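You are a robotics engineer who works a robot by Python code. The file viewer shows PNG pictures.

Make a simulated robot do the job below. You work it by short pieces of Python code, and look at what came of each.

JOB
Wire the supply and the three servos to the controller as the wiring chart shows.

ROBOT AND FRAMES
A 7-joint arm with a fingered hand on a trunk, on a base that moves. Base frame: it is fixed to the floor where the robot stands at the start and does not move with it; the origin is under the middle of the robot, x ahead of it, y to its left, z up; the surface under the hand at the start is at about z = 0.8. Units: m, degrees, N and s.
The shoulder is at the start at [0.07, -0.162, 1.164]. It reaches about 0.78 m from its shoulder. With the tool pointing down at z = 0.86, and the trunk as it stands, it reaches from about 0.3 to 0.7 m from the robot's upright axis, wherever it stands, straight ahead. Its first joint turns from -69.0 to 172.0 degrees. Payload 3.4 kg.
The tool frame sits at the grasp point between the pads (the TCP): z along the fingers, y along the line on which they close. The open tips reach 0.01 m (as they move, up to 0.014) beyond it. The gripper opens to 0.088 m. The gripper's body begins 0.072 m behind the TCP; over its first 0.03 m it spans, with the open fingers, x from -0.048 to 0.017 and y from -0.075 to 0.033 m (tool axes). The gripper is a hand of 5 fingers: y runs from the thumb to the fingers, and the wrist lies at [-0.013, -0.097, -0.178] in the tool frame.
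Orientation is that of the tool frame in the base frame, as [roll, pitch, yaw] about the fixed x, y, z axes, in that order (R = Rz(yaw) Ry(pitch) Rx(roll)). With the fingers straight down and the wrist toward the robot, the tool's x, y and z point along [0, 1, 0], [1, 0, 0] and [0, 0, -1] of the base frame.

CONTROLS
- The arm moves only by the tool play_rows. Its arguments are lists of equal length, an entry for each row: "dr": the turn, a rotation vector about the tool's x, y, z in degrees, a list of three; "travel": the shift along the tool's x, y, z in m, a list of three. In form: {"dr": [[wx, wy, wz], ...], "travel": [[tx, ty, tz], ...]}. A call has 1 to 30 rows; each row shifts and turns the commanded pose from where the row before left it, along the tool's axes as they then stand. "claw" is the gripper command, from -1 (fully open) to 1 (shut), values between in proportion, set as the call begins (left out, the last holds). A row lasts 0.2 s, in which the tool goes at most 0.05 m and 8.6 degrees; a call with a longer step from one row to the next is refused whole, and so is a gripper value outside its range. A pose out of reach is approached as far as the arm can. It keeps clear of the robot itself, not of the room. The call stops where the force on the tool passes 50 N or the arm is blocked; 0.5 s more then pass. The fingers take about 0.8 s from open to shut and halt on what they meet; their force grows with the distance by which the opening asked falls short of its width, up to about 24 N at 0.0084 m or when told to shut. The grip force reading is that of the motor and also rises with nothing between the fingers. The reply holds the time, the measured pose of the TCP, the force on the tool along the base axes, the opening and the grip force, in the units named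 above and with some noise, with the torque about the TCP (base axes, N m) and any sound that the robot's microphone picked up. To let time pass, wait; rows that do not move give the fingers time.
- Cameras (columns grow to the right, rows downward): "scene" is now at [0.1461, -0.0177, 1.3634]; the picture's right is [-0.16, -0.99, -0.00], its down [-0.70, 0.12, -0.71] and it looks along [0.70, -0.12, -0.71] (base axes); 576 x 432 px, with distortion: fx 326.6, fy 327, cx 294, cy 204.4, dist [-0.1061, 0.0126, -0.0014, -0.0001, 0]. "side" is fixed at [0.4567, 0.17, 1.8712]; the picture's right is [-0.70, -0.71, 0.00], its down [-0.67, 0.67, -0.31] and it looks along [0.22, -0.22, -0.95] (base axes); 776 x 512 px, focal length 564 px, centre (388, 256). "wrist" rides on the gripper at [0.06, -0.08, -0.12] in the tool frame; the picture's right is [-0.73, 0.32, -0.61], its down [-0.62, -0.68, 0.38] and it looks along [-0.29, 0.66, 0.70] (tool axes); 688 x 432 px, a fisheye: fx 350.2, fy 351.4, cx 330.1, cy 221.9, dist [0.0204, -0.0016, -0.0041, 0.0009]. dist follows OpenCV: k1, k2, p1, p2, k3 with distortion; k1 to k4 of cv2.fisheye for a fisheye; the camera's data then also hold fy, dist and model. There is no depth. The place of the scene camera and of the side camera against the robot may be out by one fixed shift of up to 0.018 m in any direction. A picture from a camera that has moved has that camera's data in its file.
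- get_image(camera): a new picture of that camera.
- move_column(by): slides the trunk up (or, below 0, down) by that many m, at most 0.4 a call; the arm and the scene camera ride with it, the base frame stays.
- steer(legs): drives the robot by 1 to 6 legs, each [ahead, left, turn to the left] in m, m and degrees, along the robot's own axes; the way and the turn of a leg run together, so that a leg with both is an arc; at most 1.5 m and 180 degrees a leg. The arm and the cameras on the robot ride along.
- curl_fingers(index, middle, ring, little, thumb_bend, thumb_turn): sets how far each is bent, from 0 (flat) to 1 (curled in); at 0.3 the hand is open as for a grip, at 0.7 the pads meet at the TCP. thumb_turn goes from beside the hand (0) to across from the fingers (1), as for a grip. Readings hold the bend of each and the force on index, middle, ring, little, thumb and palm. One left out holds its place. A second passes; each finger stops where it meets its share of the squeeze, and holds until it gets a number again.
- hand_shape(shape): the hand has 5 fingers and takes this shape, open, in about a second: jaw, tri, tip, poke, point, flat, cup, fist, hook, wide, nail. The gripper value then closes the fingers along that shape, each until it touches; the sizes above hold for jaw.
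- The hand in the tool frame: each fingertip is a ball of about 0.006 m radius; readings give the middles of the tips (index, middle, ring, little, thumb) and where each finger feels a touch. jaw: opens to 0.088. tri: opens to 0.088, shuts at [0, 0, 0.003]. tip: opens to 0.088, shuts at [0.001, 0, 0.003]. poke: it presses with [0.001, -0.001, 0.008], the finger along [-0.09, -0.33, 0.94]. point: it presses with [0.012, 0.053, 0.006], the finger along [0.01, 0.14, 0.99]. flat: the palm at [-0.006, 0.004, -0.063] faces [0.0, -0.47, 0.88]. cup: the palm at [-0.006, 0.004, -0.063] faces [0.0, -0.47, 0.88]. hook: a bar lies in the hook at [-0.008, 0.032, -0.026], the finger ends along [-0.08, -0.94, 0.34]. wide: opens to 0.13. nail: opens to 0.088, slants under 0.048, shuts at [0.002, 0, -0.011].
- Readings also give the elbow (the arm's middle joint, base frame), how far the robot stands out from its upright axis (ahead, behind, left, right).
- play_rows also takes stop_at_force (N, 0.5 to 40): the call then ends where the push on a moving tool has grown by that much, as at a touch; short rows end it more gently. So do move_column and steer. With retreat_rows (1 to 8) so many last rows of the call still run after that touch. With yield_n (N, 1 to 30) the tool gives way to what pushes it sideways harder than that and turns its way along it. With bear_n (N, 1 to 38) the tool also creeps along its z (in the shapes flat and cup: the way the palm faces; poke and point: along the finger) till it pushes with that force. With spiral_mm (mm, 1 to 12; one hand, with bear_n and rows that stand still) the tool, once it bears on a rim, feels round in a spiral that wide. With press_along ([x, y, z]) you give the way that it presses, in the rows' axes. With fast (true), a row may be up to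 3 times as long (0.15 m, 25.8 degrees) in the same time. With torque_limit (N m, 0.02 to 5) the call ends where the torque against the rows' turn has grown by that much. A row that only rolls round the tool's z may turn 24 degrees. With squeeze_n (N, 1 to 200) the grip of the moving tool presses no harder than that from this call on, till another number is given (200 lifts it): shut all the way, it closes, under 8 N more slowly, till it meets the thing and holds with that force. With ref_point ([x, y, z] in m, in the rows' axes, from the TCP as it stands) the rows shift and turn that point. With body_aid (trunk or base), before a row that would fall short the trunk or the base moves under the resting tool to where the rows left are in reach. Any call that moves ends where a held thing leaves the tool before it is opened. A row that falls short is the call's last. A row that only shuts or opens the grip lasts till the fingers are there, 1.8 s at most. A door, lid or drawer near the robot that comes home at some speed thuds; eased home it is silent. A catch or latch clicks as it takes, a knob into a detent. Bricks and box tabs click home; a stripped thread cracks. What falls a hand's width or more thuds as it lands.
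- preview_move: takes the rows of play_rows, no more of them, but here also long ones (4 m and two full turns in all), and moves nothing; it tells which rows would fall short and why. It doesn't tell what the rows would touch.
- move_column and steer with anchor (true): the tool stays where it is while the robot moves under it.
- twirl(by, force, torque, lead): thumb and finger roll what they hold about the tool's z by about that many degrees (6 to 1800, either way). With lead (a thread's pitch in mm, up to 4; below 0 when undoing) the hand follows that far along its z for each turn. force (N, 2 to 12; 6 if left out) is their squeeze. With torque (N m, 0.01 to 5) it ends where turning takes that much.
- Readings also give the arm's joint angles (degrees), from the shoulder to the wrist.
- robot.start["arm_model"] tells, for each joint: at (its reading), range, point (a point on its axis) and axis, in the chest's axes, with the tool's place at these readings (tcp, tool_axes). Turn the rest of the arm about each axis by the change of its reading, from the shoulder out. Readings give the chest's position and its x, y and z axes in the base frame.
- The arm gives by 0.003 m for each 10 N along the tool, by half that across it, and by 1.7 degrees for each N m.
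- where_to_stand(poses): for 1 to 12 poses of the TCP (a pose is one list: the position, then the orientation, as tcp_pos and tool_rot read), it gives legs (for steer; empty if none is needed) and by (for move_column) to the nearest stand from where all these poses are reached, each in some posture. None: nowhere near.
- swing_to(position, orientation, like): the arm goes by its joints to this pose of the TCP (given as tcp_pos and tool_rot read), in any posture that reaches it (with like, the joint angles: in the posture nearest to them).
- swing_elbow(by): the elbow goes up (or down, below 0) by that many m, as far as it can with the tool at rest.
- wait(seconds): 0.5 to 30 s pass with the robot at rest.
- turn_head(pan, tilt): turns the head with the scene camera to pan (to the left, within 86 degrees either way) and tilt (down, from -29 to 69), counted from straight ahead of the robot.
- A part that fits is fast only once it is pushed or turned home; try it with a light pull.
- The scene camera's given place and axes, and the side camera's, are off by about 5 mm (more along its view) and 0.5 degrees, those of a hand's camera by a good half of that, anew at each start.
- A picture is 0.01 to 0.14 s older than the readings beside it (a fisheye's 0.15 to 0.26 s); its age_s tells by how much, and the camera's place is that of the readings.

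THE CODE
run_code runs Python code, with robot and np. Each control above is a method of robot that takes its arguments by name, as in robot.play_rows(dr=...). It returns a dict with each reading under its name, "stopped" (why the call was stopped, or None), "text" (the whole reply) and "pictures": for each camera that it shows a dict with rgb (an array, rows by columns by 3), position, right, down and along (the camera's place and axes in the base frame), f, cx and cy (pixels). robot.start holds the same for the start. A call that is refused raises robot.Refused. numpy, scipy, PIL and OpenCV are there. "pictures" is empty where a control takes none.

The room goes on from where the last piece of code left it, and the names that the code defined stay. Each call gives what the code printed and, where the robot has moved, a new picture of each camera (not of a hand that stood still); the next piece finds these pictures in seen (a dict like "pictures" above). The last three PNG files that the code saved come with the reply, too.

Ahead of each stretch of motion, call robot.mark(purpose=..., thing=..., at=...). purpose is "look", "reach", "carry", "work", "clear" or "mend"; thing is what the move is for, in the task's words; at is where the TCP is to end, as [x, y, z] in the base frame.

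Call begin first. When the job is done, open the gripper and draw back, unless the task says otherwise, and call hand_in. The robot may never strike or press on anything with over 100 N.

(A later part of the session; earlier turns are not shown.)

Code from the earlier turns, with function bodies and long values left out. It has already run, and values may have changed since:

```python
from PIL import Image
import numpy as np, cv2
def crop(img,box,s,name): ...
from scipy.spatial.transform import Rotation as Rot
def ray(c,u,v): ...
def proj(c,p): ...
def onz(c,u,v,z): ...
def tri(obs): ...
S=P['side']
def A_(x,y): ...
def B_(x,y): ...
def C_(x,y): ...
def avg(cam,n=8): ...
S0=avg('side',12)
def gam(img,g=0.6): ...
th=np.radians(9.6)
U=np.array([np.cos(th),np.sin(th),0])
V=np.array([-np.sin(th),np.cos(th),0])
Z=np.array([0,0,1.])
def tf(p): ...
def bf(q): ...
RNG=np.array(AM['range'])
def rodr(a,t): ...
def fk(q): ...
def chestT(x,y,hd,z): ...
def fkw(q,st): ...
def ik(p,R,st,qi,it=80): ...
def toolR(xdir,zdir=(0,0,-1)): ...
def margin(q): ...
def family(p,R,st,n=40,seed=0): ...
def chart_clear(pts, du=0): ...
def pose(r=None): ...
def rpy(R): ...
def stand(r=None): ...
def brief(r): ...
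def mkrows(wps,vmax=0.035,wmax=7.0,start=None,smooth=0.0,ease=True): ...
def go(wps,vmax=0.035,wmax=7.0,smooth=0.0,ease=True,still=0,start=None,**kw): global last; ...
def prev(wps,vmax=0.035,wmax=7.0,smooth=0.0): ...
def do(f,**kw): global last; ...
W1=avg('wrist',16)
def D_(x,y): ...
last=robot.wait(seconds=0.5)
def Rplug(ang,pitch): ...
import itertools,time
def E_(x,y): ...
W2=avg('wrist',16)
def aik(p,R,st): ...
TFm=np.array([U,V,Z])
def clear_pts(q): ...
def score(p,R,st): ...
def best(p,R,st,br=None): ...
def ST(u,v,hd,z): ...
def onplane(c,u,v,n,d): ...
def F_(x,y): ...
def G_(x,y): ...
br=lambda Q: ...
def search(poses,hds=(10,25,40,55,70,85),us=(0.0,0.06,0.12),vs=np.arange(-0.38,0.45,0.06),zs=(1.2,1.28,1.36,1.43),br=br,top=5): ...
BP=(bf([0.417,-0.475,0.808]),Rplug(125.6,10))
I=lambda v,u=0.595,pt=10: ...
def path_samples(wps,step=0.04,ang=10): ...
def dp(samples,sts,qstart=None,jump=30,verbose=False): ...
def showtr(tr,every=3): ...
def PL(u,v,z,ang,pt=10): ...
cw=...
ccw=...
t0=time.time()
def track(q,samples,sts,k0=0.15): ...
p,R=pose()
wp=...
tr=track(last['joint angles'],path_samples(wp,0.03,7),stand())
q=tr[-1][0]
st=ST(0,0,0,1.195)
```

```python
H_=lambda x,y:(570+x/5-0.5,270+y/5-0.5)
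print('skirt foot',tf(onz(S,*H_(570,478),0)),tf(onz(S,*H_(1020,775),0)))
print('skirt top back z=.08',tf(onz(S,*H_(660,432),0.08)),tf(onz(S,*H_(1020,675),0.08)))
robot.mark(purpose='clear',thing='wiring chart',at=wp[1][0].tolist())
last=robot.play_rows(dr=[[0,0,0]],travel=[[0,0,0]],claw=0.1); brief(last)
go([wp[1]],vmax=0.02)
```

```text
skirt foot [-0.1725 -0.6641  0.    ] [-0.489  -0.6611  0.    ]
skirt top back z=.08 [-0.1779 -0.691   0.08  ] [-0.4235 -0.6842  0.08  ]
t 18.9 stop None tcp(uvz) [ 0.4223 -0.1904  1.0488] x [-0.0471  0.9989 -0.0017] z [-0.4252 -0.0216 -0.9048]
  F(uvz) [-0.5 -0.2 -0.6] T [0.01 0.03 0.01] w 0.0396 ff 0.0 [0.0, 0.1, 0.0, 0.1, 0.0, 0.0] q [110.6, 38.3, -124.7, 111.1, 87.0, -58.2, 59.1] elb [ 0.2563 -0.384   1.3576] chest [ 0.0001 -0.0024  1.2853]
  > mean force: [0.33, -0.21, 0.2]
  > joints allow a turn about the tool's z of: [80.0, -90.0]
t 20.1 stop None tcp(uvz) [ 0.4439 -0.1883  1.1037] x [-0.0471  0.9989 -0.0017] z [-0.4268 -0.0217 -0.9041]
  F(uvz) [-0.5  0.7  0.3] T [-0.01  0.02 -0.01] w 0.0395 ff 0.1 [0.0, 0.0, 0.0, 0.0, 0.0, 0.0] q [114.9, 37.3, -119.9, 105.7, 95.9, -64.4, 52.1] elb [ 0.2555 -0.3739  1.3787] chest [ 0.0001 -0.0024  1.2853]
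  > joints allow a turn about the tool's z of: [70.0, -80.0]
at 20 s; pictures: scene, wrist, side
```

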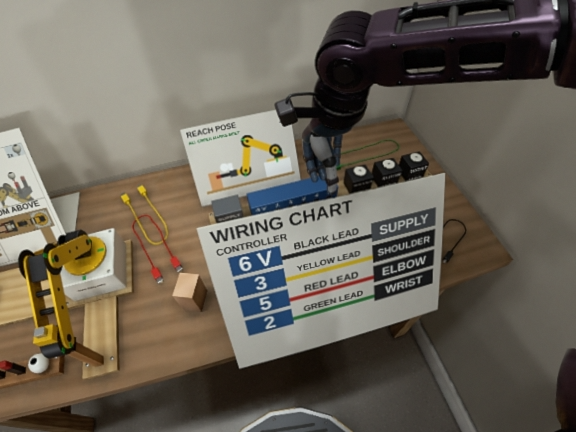

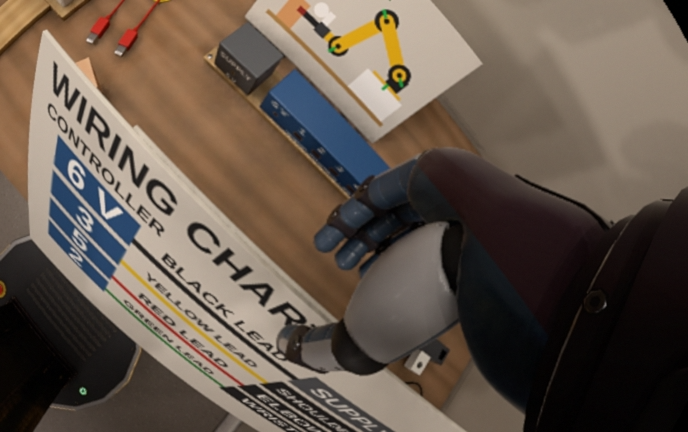

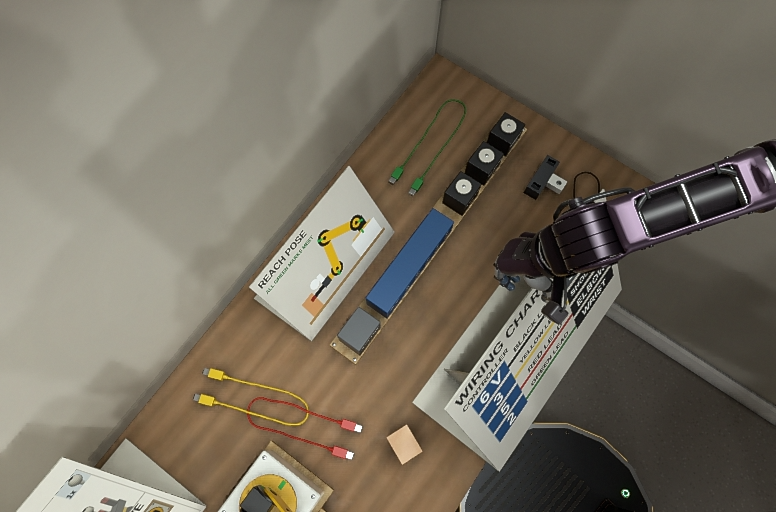

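```python
WV=[W1,W2,avg('wrist',8)]
robot.mark(purpose='reach',thing='black lead, first plug',at=bf([0.417,-0.475,0.81]).tolist())
do('hand_shape',shape='tri'); print(last['fingertips'],last['bend'])
go([(bf([0.455,-0.36,1.13]),Rplug(100,0)),PL(0.445,-0.50,1.09,113,5),PL(0.435,-0.50,0.99,125.6,8)],smooth=0.8,claw=0.2)
print(last['fingertips'],last['bend'])
W3=avg('wrist',10); WV.append(W3)
crop(gam(W3['rgb'],0.6),(0,0,688,432),2,'a.png')
```

```text
t 21.0 stop None tcp(uvz) [ 0.4439 -0.1884  1.1034] x [-0.0471  0.9989 -0.0017] z [-0.4252 -0.0216 -0.9048]
  F(uvz) [ 0.2 -0.5  0.3] T [0.02 0.01 0.01] w 0.0815 ff 0.2 [0.0, 0.1, 0.0, 0.0, 0.0, 0.0] q [114.8, 37.3, -119.9, 105.8, 95.9, -64.3, 52.2] elb [ 0.2555 -0.3739  1.3787] chest [ 0.0002 -0.0025  1.2853]
[[0.0064, 0.0463, 0.0033], [-0.0071, 0.0493, 0.0031], [-0.0208, -0.0051, -0.0451], [-0.0309, -0.0077, -0.048], [-0.0003, -0.0479, 0.0005]] [0.32, 0.31, 0.94, 0.93, 0.34, 0.98]
t 24.4 stop None tcp(uvz) [ 0.4363 -0.5016  0.9873] x [-0.5777  0.804   0.1409] z [-0.0822  0.1144 -0.99  ]
  F(uvz) [ 0.6 -0.2 -0.8] T [-0.01 -0.04  0.02] w 0.0353 ff 0.0 [0.0, 0.0, 0.0, 0.0, 0.0, 0.0] q [79.9, 60.6, -105.6, 46.2, 144.7, -62.7, -76.2] elb [ 0.1694 -0.4523  1.2495] chest [ 0.0004 -0.0035  1.2901]
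  > joints allow a turn about the tool's z of: [40.0, -10.0]
[[0.0065, 0.0231, 0.0029], [-0.0068, 0.0233, 0.0031], [-0.0221, -0.0053, -0.0463], [-0.0311, -0.0074, -0.0515], [0.0001, -0.0238, 0.0013]] [0.54, 0.55, 0.95, 0.96, 0.54, 1.0]
at 24 s; pictures: scene, wrist, side, a.png
```

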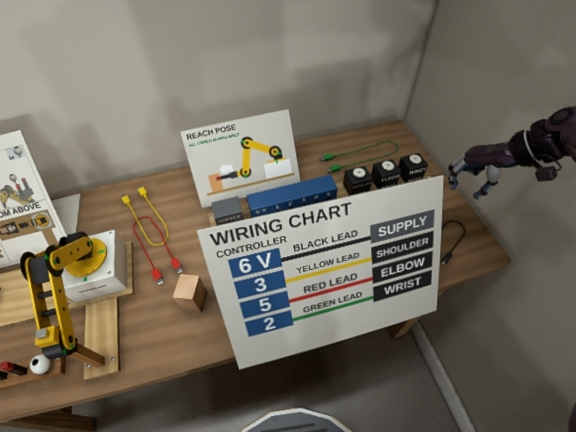

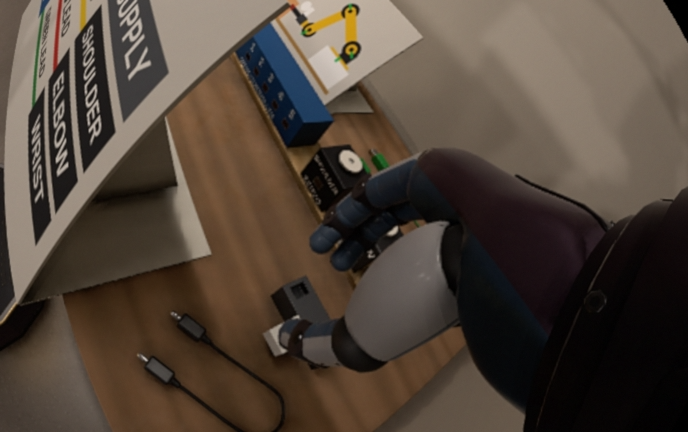

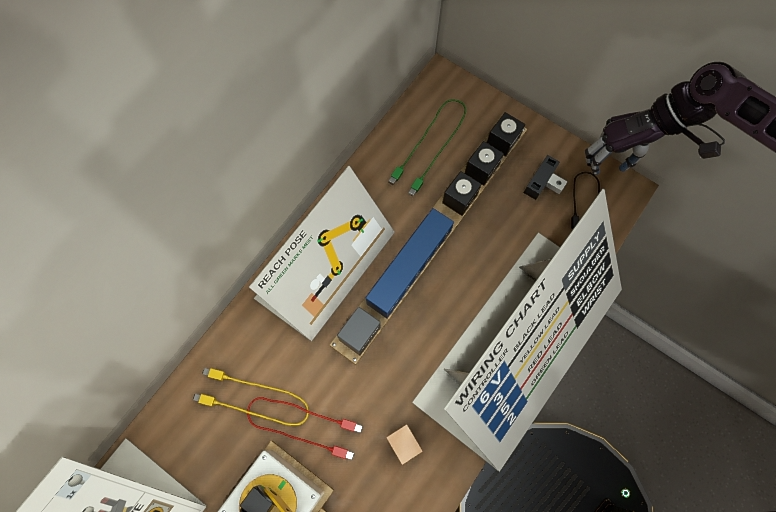

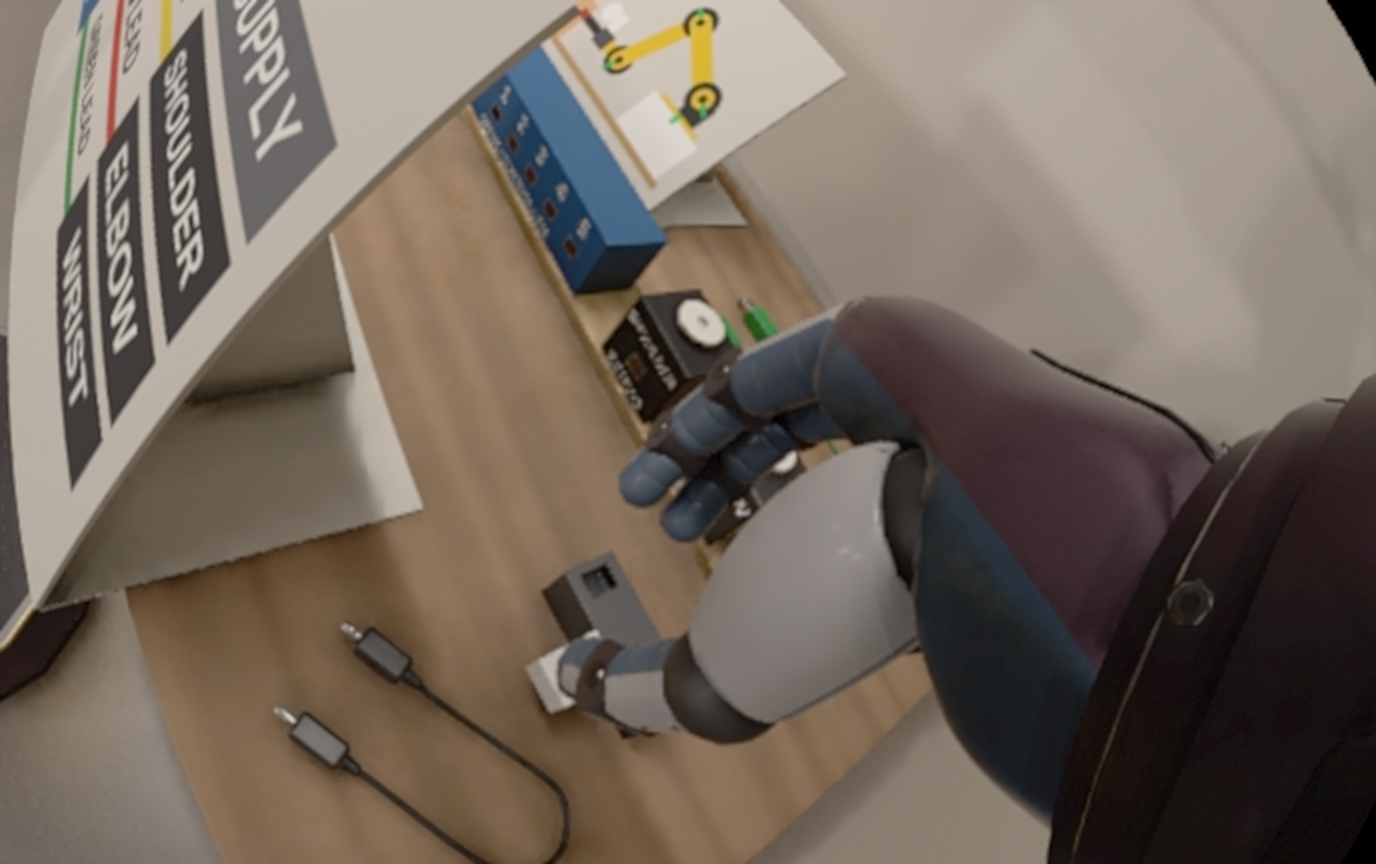

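```python
crop(gam(W3['rgb'],0.5),(230,30,400,290),5,'a.png')
crop(gam(W3['rgb'],0.6),(125,295,245,405),10,'b.png')
do('move_column',by=-0.10)
W4=avg('wrist',10); WV.append(W4)
crop(gam(W4['rgb'],0.6),(100,0,440,432),3,'c.png')
```

```text
t 26.1 stop None tcp(uvz) [ 0.4359 -0.5007  0.891 ] x [-0.5779  0.8042  0.1392] z [-0.0826  0.112  -0.9903]
  F(uvz) [ 0.  -0.3 -0.2] T [-0.01 -0.03  0.03] w 0.0353 ff 0.1 [0.0, 0.0, 0.0, 0.0, 0.1, 0.1] q [79.7, 60.4, -105.2, 45.8, 144.4, -62.9, -76.1] elb [ 0.1694 -0.4505  1.1509] chest [-0.0006 -0.0029  1.1913]
at 26 s; pictures: scene, wrist, side, a.png, b.png, c.png
```

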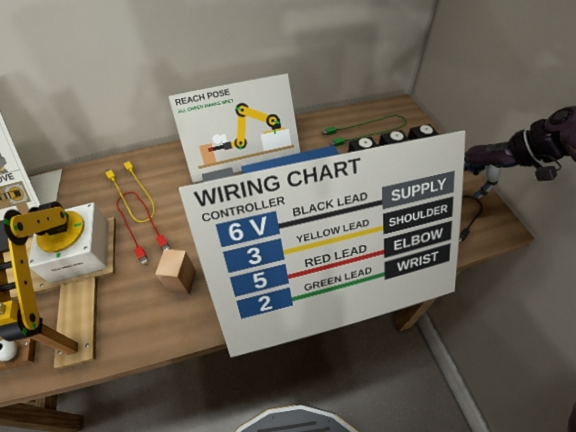

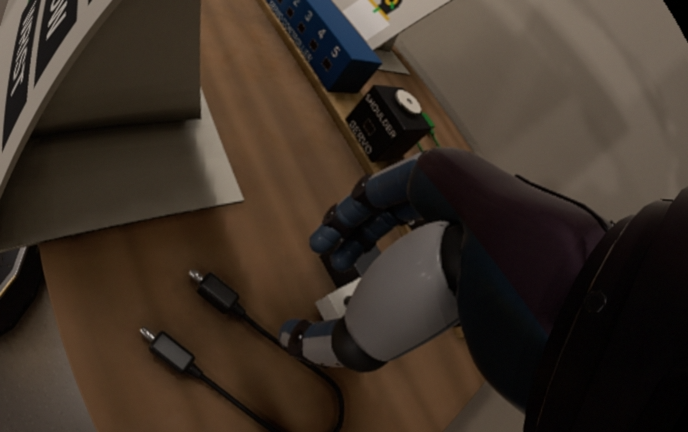

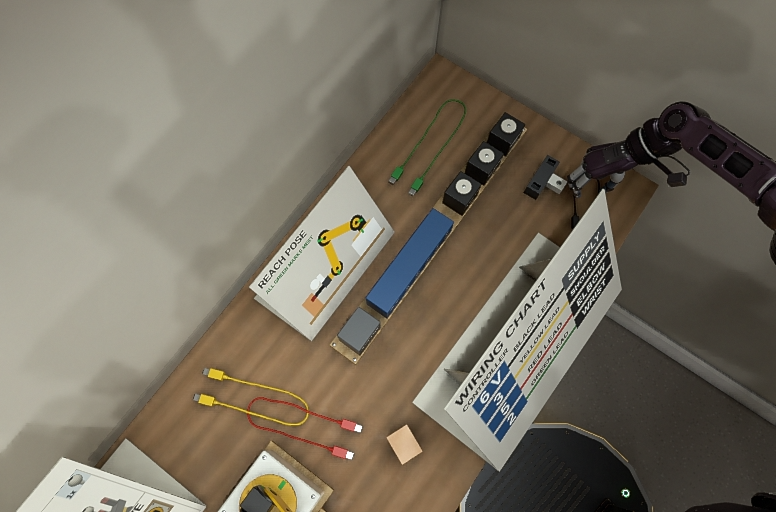

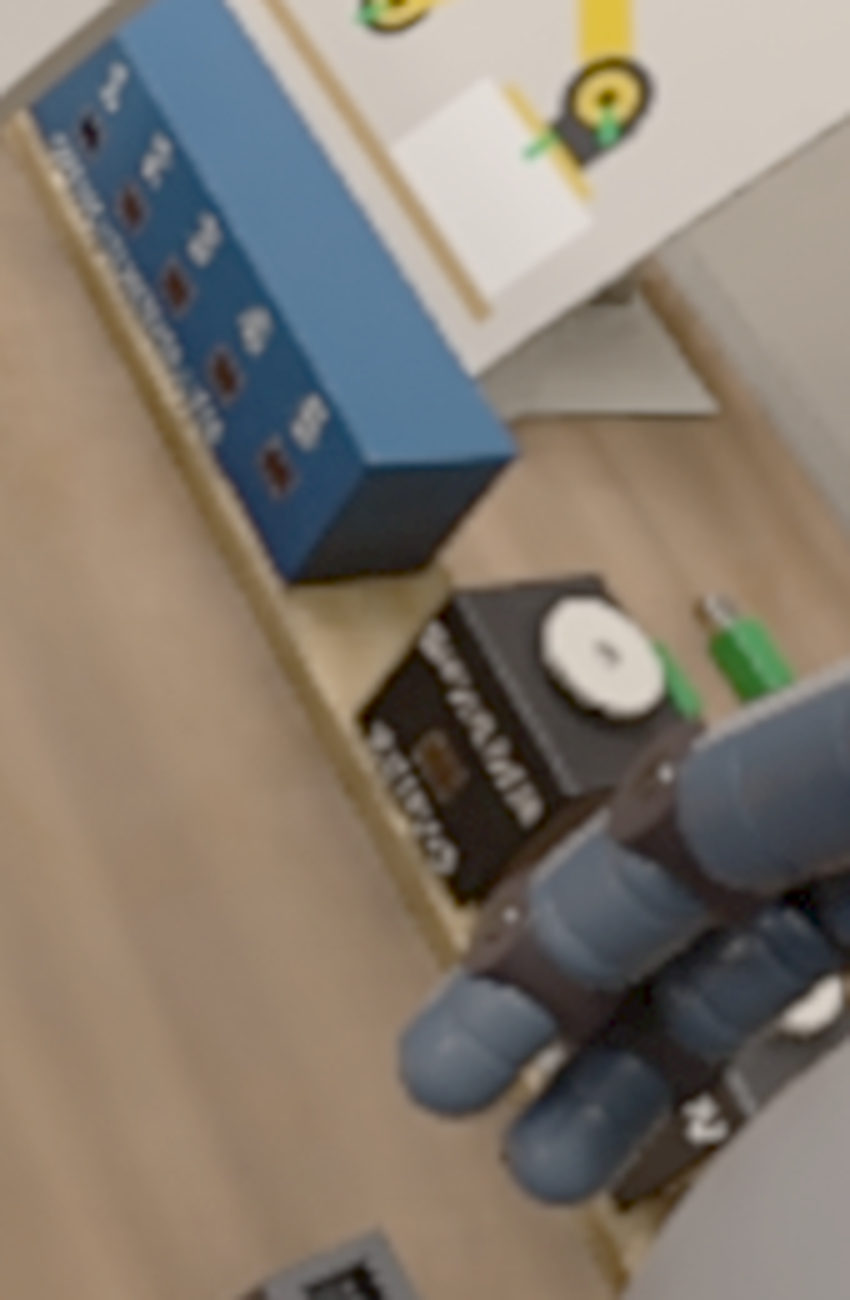

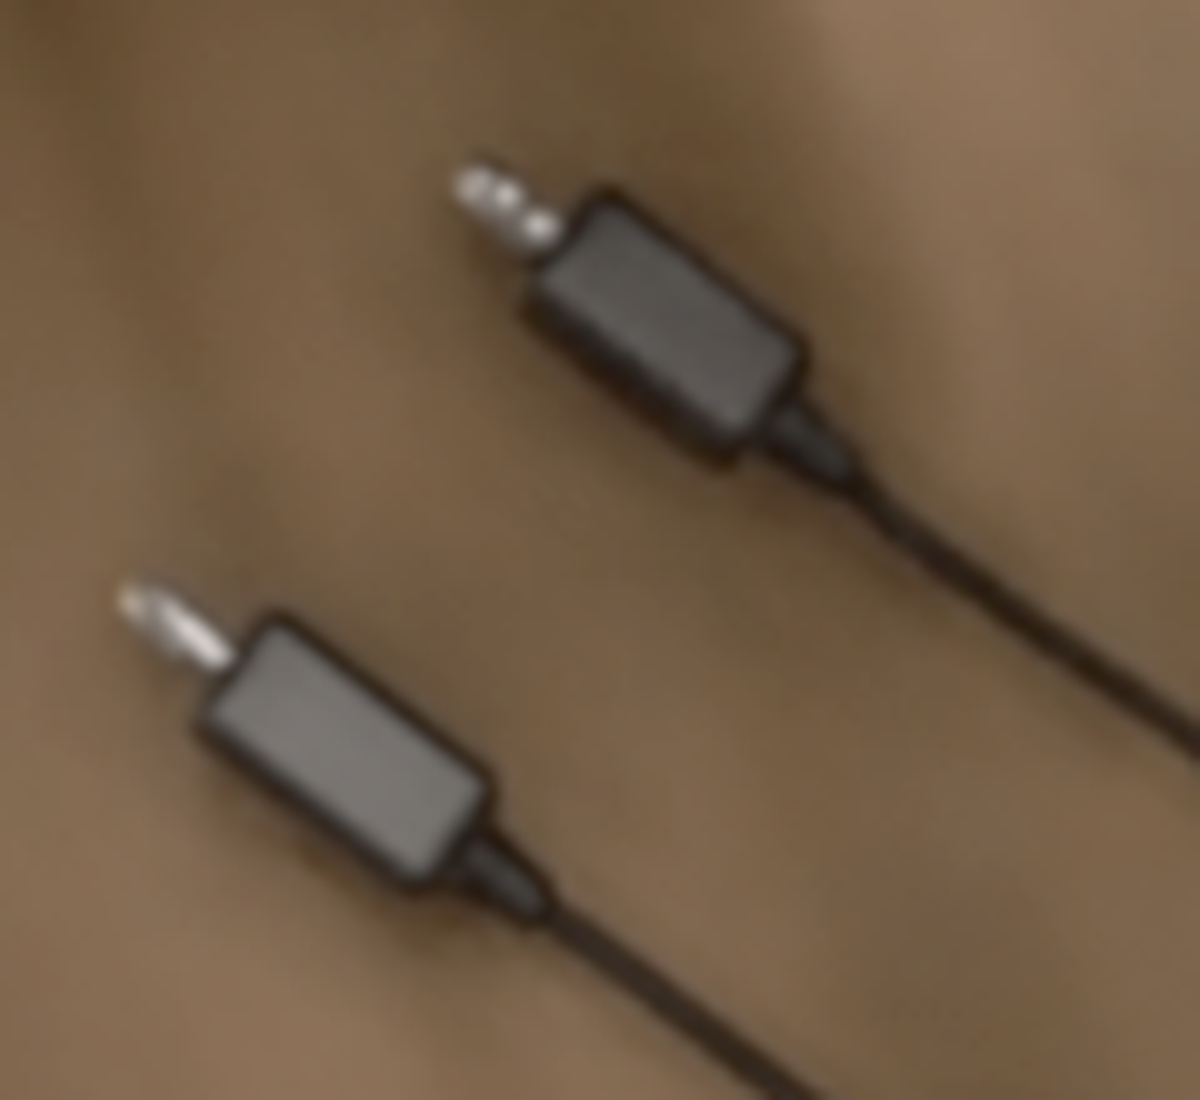

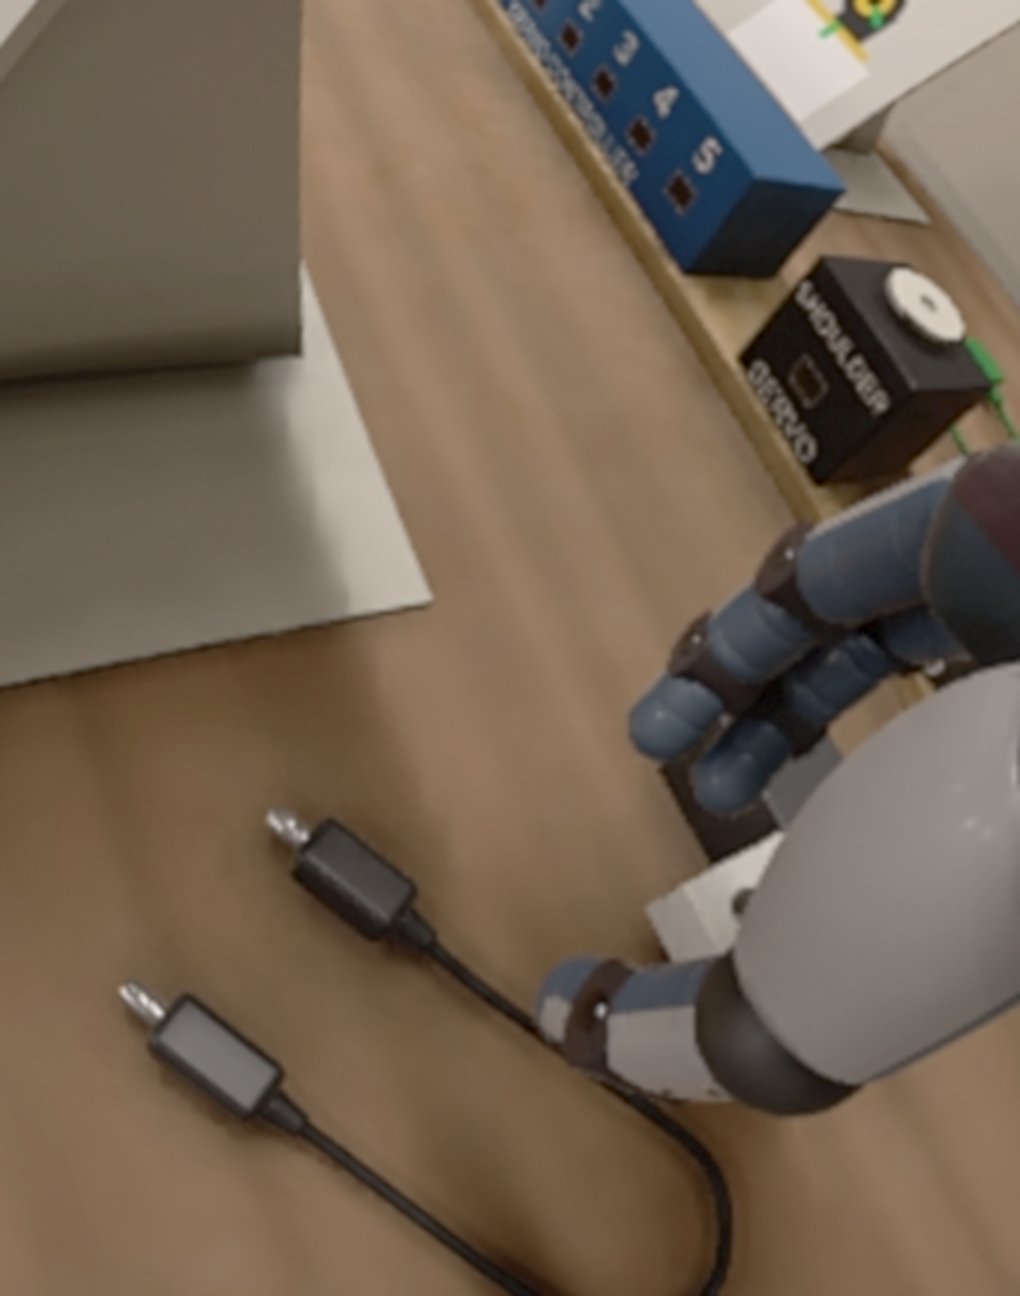

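```python
W4['rd']=last
def zoom(c,cen,half,s,name,g=0.6,marks=(),cols=None):
    x0,y0=int(round(cen[0]-half[0])),int(round(cen[1]-half[1]))
    im=Image.fromarray(gam(c['rgb'],g)).crop((x0,y0,x0+2*half[0],y0+2*half[1])).resize((2*half[0]*s,2*half[1]*s),Image.BICUBIC)
    a=np.array(im)
    for m in marks:
        m=np.array(m,float)
        if m.ndim==1:
            q=tuple(np.round(((m-[x0,y0])+0.5)*s).astype(int)); cv2.drawMarker(a,q,(255,0,255),cv2.MARKER_CROSS,12,1)
        else:
            q=np.round(((m-[x0,y0])+0.5)*s).astype(np.int32); cv2.polylines(a,[q],False,(0,255,255),1,cv2.LINE_AA)
    Image.fromarray(a).save(name); print(name,'origin',x0,y0,'scale',s)
    return lambda x,y:(x0+x/s-0.5,y0+y/s-0.5)
p,R=pose()
tips=[p+R@np.array(t) for t in last['fingertips']]
def circ(c,cen,r):
    d=cen-c['position']; L=np.linalg.norm(d); d/=L; e1=np.cross(d,[0.3,0.5,0.8]); e1/=np.linalg.norm(e1); e2=np.cross(d,e1)
    return np.array([proj(c,cen+r*(np.cos(t)*e1+np.sin(t)*e2)) for t in np.linspace(0,2*np.pi,40)])
zoom(W4,(325,295),(65,75),8,'a.png',marks=[proj(W4,tips[i]) for i in (0,1,4)]+[circ(W4,tips[i],0.006) for i in (0,1,4)])
print(last['fingertips']); print(R.T@(W4['position']-p), R.T@W4['right'],R.T@W4['along'])
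zoom(W4,(190,320),(70,65),9,'b.png')
zoom(W4,(360,85),(80,85),7,'c.png',g=0.5)
```

```text
a.png origin 260 220 scale 8
[[0.0065, 0.0231, 0.0029], [-0.0068, 0.0233, 0.0031], [-0.0221, -0.0053, -0.0463], [-0.0311, -0.0074, -0.0515], [0.0001, -0.0238, 0.0013]]
[ 0.0601 -0.0788 -0.1195] [-0.7272  0.3226 -0.6059] [-0.289   0.6568  0.6965]
b.png origin 120 255 scale 9
c.png origin 280 0 scale 7
at 26 s; pictures: a.png, b.png, c.png
```

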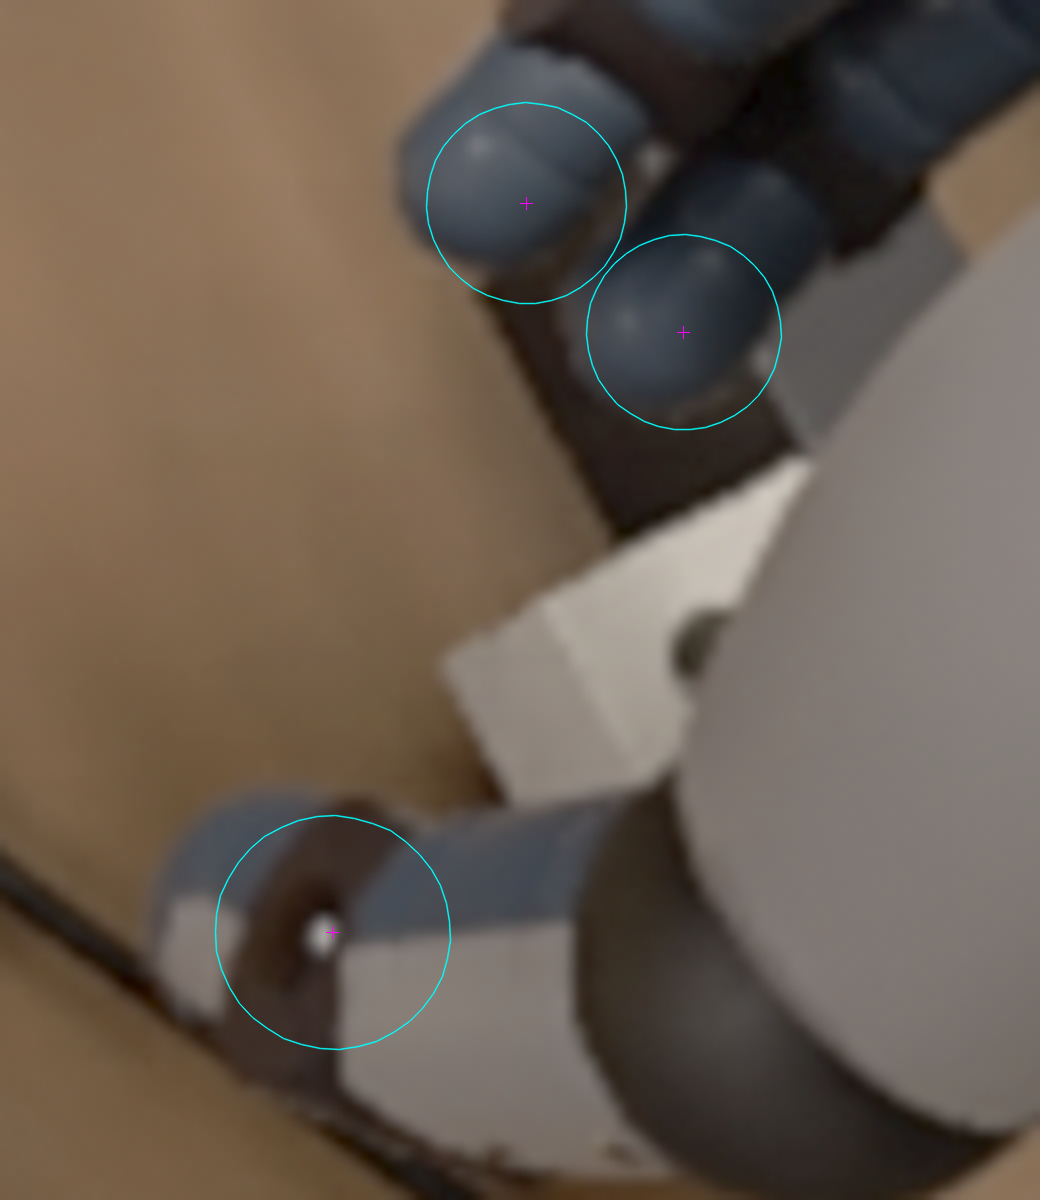

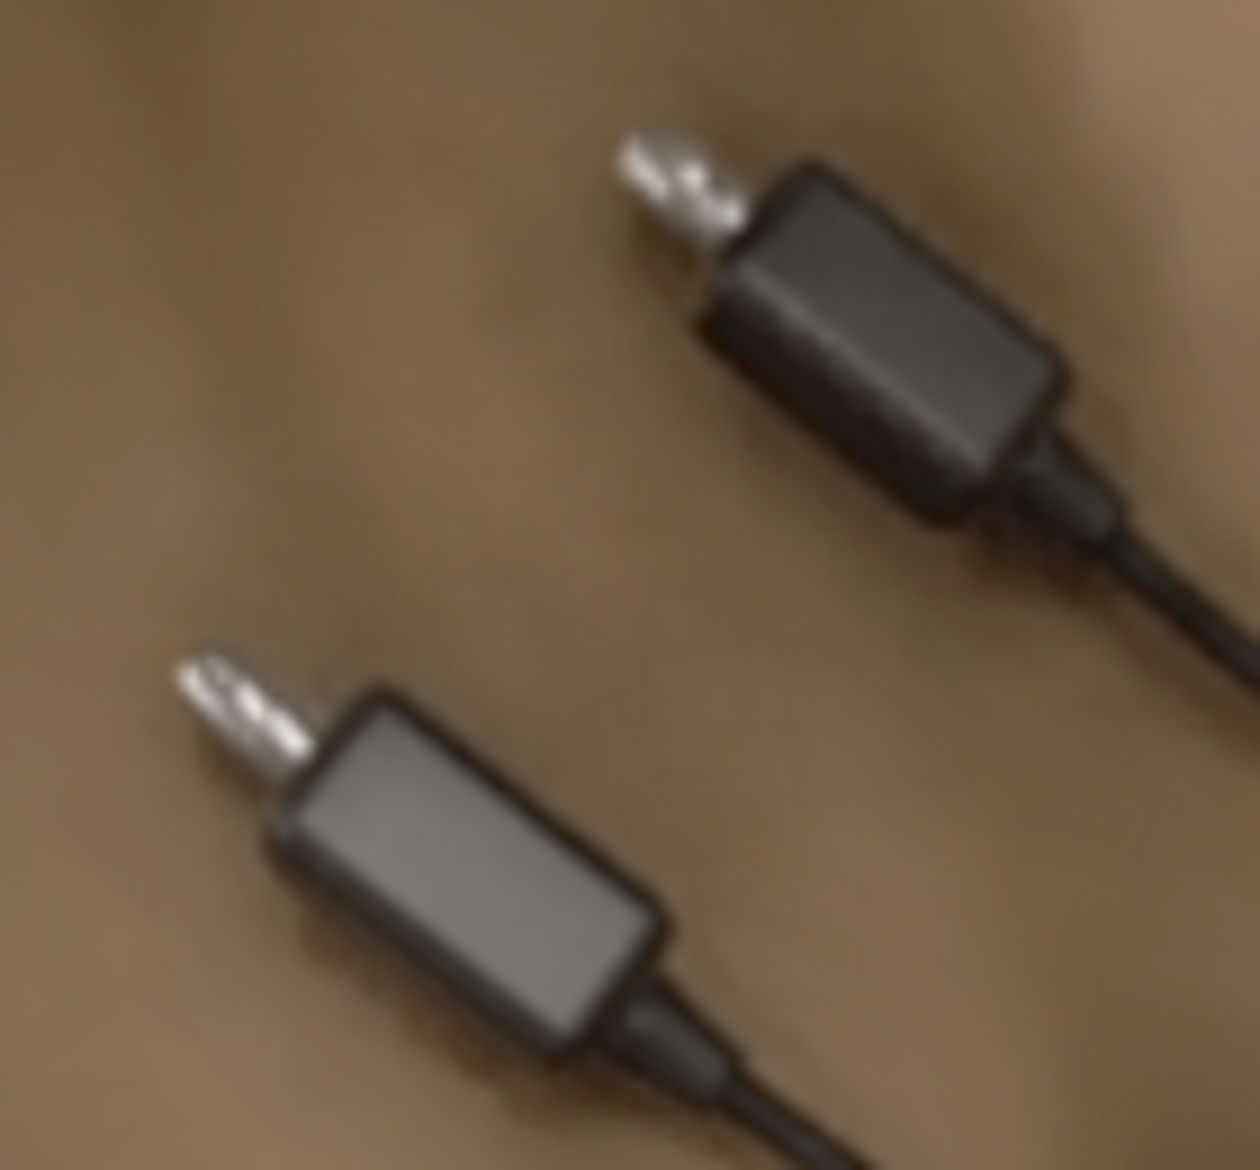

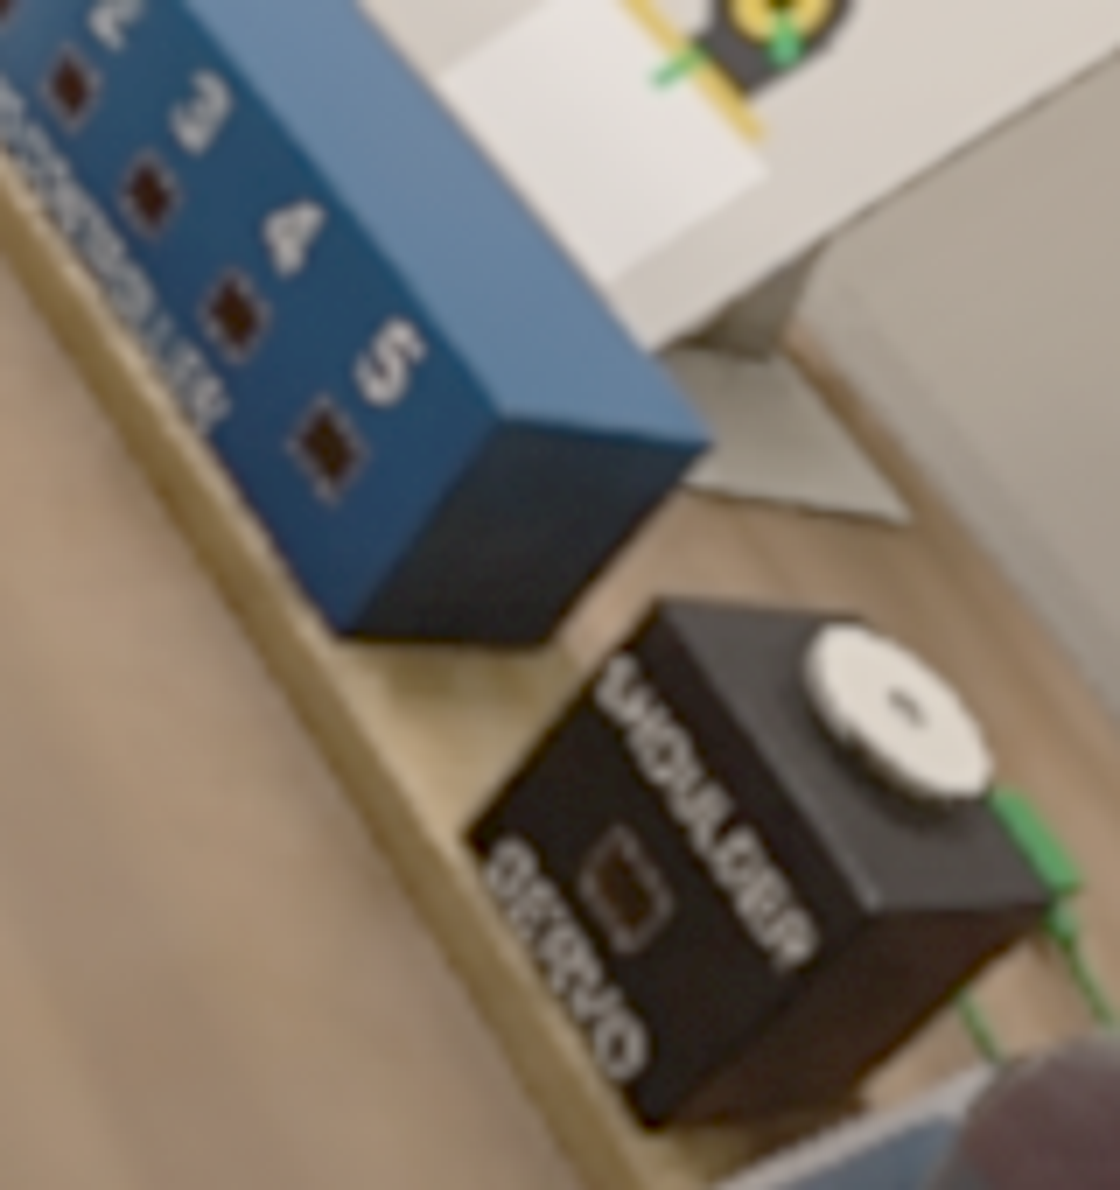

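```python
from scipy.optimize import least_squares
def zf(x0,y0,s): return lambda x,y:(x0+x/s-0.5,y0+y/s-0.5)
OBS=[]
def add(c,kind,f,d,sig=0.4):
    for n,xy in d.items(): OBS.append((c,kind,n,np.array(f(*xy)),sig))
add(W1,'w',zf(105,90,9),dict(sup_TFL=(128,95),sup_TFR=(487,425),sup_TBR=(750,140),sup_BFR=(498,525),ctl_TFL=(613,540),ctl_TBL=(878,258)),0.6)
add(W1,'w',zf(225,180,9),dict(ctl_TFR=(843,835),ctl_TBR=(1043,545),ctl_BFR=(712,808),sh_BFL=(920,962)),0.6)
add(W2,'w',zf(215,0,6),dict(sup_TFL=(128,66),sup_TFR=(375,290),sup_TBR=(541,160),sup_BFL=(83,210),sup_BFR=(300,416),ctl_TFL=(457,380),ctl_TBL=(612,247),ctl_BFL=(380,492),psup=(204,263),p6=(485,537),p1=(630,681),p2=(748,802),p3=(862,920),p4=(972,1037)),0.5)
add(W3,'w',zf(230,30,5),dict(p1=(90,133),p2=(132,207),p3=(176,289),p4=(225,375),p5=(278,468),ctl_TFR=(366,463),ctl_TBR=(517,455),ctl_BFR=(287,583),sh_TFL=(458,593),sh_TBL=(598,576),sh_BFL=(360,718),sh_TFR=(570,795),sh_BFR=(465,905),psh=(440,767),f_horn=(607,652),f_pose=(719,413)),0.5)
add(W4,'w',zf(280,0,7),dict(p2=(71,87),p3=(149,195),p4=(234,315),p5=(328,447),ctl_TFR=(503,416),ctl_TBR=(714,443),ctl_BFR=(338,635),ctl_BBR=(546,645),sh_TFL=(660,598),sh_BFL=(467,834),sh_TFR=(873,908),sh_BFR=(653,1132),sh_TBR=(1050,902),psh=(625,888),f_horn=(906,708),f_pose=(910,521)),0.4)
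add(W3,'w',zf(0,0,2),dict(f_foot=(423,509)),0.7); add(W4,'w',zf(100,0,3),dict(f_foot=(432,601)),0.6)
add(S0,'s',zf(320,200,7),dict(sup_TFL=(283,1067),sup_TFR=(422,858),sup_TBR=(273,750),sup_TBL=(120,943),ctl_TFL=(470,797),ctl_TBL=(322,688),ctl_TBR=(792,57),ctl_TFR=(938,156),ctl_BFL=(470,828)),0.4)
add(S0,'s',zf(420,90,7),dict(sh_TBL=(178,718),sh_TFL=(317,809),sh_TBR=(288,568),sh_TFR=(428,655),sh_BFL=(297,876),sh_BBL=(160,785),el_TBL=(343,503),el_TFL=(480,592),el_TBR=(447,357),el_TFR=(589,441),el_BFL=(449,666),wr_TBL=(497,292),wr_TFL=(635,381),wr_TBR=(598,155),wr_TFR=(739,243),wr_BFL=(600,459),f_horn=(306,676)),0.4)
TIP=[(W4,tips[0],zf(260,220,8)(482,176)),(W4,tips[1],zf(260,220,8)(645,318)),(W4,tips[4],zf(260,220,8)(272,912))]
PAR=dict(th=0.,uf=0.613,ub=0.66,zb=0.812,ctl_t=0.865,sup_t=0.868,sv_t=0.875,zp=0.83,zp6=0.83,zps=0.83,zpv=0.835,sup_L=-0.003,sup_R=-0.066,ctl_L=-0.087,ctl_R=-0.31,sh_L=-0.36,sv_w=0.055,sv_d=0.075,v6=-0.111,v1=-0.151,dv=0.034,
  wx=0.,wy=0.,wz=0.,wa=0.,wb=0.,wc=0.,sx=0.,sy=0.,sz=0.,sa=0.,sb=0.,sc=0.)
for n,q in dict(f_horn=(0.64,-0.39,0.88),f_pose=(0.83,-0.24,0.8),f_foot=(0.464,-0.413,0.8)).items():
    for k in range(3): PAR[n+str(k)]=q[k]
def rail(n,P):
    if n.startswith('f_'): return bf([P[n+str(k)] for k in range(3)])
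    if '_' in n:
        b,cn=n.split('_')
        if b in('sup','ctl'): L,Rr,t=P[b+'_L'],P[b+'_R'],P[b+'_t']
        else: L=P['sh_L']-P['sv_d']*['sh','el','wr'].index(b); Rr=L-P['sv_w']; t=P['sv_t']
        q=[P['uf'] if cn[1]=='F' else P['ub'],L if cn[2]=='L' else Rr,t if cn[0]=='T' else P['zb']]
    elif n=='psup': q=[P['uf'],(P['sup_L']+P['sup_R'])/2,P['zps']]
    elif n=='p6': q=[P['uf'],P['v6'],P['zp6']]
    elif n in('psh','pel','pwr'): q=[P['uf'],P['sh_L']-P['sv_d']*['psh','pel','pwr'].index(n)-P['sv_w']/2,P['zpv']]
    else: q=[P['uf'],P['v1']-P['dv']*(int(n[1])-1),P['zp']]
    t=np.radians(P['th']); dv=q[1]+0.25
    return bf([q[0]-np.sin(t)*dv,q[1],q[2]])
def cor(c,kind='w',P=None):
    P=P or PAR; M=np.c_[c['right'],c['down'],c['along']]; u_,_,vt_=np.linalg.svd(M); M=u_@vt_
    d=dict(c); d['position']=c['position']+M@np.array([P[kind+'x'],P[kind+'y'],P[kind+'z']])
    M=M@Rot.from_rotvec([P[kind+'a'],P[kind+'b'],P[kind+'c']],degrees=True).as_matrix()
    d['right'],d['down'],d['along']=M.T; return d
def solve(show=True):
    keys=list(PAR); cams=[]
    for o in OBS:
        if o[1]=='w' and not any(o[0] is c for c in cams): cams.append(o[0])
    def res(x,det=False):
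        P=dict(zip(keys,x)); nz=x[len(keys):].reshape(-1,6); out=[]; cache={}; dets=[]
        for c,kind,n,uv,sig in OBS:
            if id(c) not in cache:
                cc=cor(c,kind,P)
                if kind=='w':
                    k=[i for i,cx in enumerate(cams) if cx is c][0]; cc['position']=cc['position']+nz[k,:3]*0.0004
                    Rn=Rot.from_rotvec(nz[k,3:]*0.06,degrees=True).as_matrix()
                    for a in('right','down','along'): cc[a]=Rn@cc[a]
                cache[id(c)]=cc
            e=proj(cache[id(c)],rail(n,P))-uv; out+=list(e/sig); dets.append((n,kind,e.round(1)))
        for c,p,uv in TIP: out+=list((proj(cor(c,'w',P),p)-uv)/2.0)
        out+=[P[k]/0.003 for k in('wx','wy','wz')]+[P[k]/0.3 for k in('wa','wb','wc')]+[P[k]/0.01 for k in('sx','sy','sz')]+[P[k]/0.5 for k in('sa','sb','sc')]
        for fn in EXTRA: out+=list(fn(P))
        out+=list(nz.ravel())
        return dets if det else np.array(out)
    x0=np.r_[[PAR[k] for k in keys],np.zeros(6*len(cams))]
    s=least_squares(res,x0,x_scale=np.r_[[0.1 if k in('th','wa','wb','wc','sa','sb','sc') else 0.001 for k in keys],np.ones(6*len(cams))],loss='soft_l1',f_scale=2)
    PAR.update(zip(keys,s.x)); sd=np.sqrt(np.diag(np.linalg.pinv(s.jac.T@s.jac)))
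    if show:
        print('rms',np.sqrt(np.mean(s.fun**2))); print('; '.join(f'{k} {PAR[k]:.4f}±{sd[i]:.4f}' for i,k in enumerate(keys)))
        print([d for d in res(s.x,True) if np.abs(d[2]).max()>1.0]); print('tips',[(proj(cor(c),p)-uv).round(1) for c,p,uv in TIP]); print(s.x[len(keys):].reshape(-1,6).round(1))
EXTRA=[]
solve()
```

```text
rms 0.8899500518103839
th -0.2272±0.1494; uf 0.6130±0.0009; ub 0.6607±0.0009; zb 0.8178±0.0014; ctl_t 0.8649±0.0015; sup_t 0.8686±0.0015; sv_t 0.8672±0.0014; zp 0.8357±0.0015; zp6 0.8344±0.0019; zps 0.8359±0.0019; zpv 0.8361±0.0015; sup_L -0.0077±0.0014; sup_R -0.0709±0.0012; ctl_L -0.0926±0.0012; ctl_R -0.3101±0.0009; sh_L -0.3507±0.0009; sv_w 0.0550±0.0003; sv_d 0.0814±0.0005; v6 -0.1156±0.0013; v1 -0.1555±0.0013; dv 0.0328±0.0002; wx 0.0012±0.0007; wy 0.0013±0.0008; wz 0.0013±0.0019; wa -0.0776±0.1455; wb 0.4960±0.1971; wc -0.1001±0.1376; sx -0.0057±0.0056; sy -0.0153±0.0063; sz 0.0083±0.0044; sa -0.4750±0.3295; sb 0.3045±0.2999; sc 0.0368±0.1638; f_horn0 0.6367±0.0011; f_horn1 -0.3775±0.0009; f_horn2 0.8762±0.0015; f_pose0 0.8498±0.0071; f_pose1 -0.2436±0.0041; f_pose2 0.8034±0.0040; f_foot0 0.4696±0.0025; f_foot1 -0.4136±0.0020; f_foot2 0.8075±0.0045
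[('ctl_TFR', 'w', array([ 1.1, -0.2])), ('sh_BFR', 'w', array([-1.3,  0.3])), ('sh_TBR', 'w', array([1.5, 0.1])), ('sup_TFL', 's', array([-1.3, -1.2]))]
tips [array([-0.2,  0.2]), array([-0.7, -1.2]), array([ 1. , -0.2])]
[[-1.5 -0.3 -0.  -0.6  1.6  0.3]
 [ 0.6  0.7 -0.2  0.7 -0.5  0.3]
 [ 1.   0.5  1.4  1.7 -1.4 -1.5]
 [-0.4 -0.8 -1.  -1.   0.7  0.2]]
at 26 s; pictures: none, as the robot has not moved
```

```python
f3=zf(125,295,10); f4=zf(120,255,9); fs=zf(420,90,7)
c3,c4,cs=cor(W3),cor(W4),cor(S0,'s')
pts={}
for n,a,b,c in (('n1',(460,175),(625,150),(1088,998)),('r1',(856,482),(1115,530),(1087,868)),('n2',(125,595),(183,662),(1256,1018)),('r2',(548,912),(730,1085),(1254,885))):
    p,e=tri([(c3,*f3(*a)),(c4,*f4(*b)),(cs,*fs(*c))]); pts[n]=p; print(n,tf(p),e, tf(tri([(c3,*f3(*a)),(c4,*f4(*b))])[0]),tf(onz(c4,*f4(*b),0.810)))
for k in '12':
    d=tf(pts['n'+k]-pts['r'+k]); print(np.linalg.norm(d),np.degrees(np.arctan2(d[1],d[0])))
def boxlines(c,o,Rm,x0,x1,w,h):
    P_=lambda x,y,z:proj(c,o+Rm@np.array([x,y*w/2,z*h/2]))
    L=[np.array([P_(x,1,1),P_(x,-1,1),P_(x,-1,-1),P_(x,1,-1),P_(x,1,1)]) for x in (x0,x1)]
    L+=[np.array([P_(x0,y,z),P_(x1,y,z)]) for y in(1,-1) for z in (1,-1)]
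    return L
BLK=dict(L=0.026,w=0.015,h=0.011,nl=0.0115,nw=0.0055,nh=0.0055,rl=0.012)
def pluglines(c,o,Rm,M):
    # o: centre of the body's front face, Rm: x along the nose, z up
    return boxlines(c,o,Rm,-M['L'],0,M['w'],M['h'])+boxlines(c,o,Rm,0,M['nl'],M['nw'],M['nh'])+[np.array([proj(c,o-Rm[:,0]*M['L']),proj(c,o-Rm[:,0]*(M['L']+M['rl']))])]
def Ryaw(ang): return rodr(Z,np.radians(ang)+th)
d=pts['n1']-pts['r1']; d[2]=0; d/=np.linalg.norm(d); ang=np.degrees(np.arctan2(d@V,d@U))
o1=pts['n1']-d*BLK['nl']; o1[2]=(pts['n1'][2]+pts['r1'][2])/2
zoom(W4,(215,292),(40,35),14,'a.png',marks=pluglines(c4,o1,Ryaw(ang),BLK))
zoom(W3,(190,326),(30,26),18,'b.png',marks=pluglines(c3,o1,Ryaw(ang),BLK))
```

```text
n1 [ 0.41   -0.454   0.8105] [0.0012, 0.001, 0.0004] [ 0.4065 -0.4576  0.825 ] [ 0.4107 -0.4529  0.81  ]
r1 [ 0.4315 -0.4904  0.8093] [0.002, 0.0015, 0.0022] [ 0.4283 -0.4922  0.8216] [ 0.4327 -0.4898  0.81  ]
n2 [ 0.3685 -0.477   0.8099] [0.0015, 0.0014, 0.001] [ 0.3658 -0.4827  0.8472] [ 0.3693 -0.4759  0.81  ]
r2 [ 0.39   -0.5139  0.8088] [0.0018, 0.0014, 0.0025] [ 0.3896 -0.5144  0.8178] [ 0.3911 -0.5134  0.81  ]
0.04234165781241463 120.48274740929025
0.04272988598928479 120.22590137200353
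a.png origin 175 257 scale 14
b.png origin 160 300 scale 18
at 26 s; pictures: a.png, b.png
```

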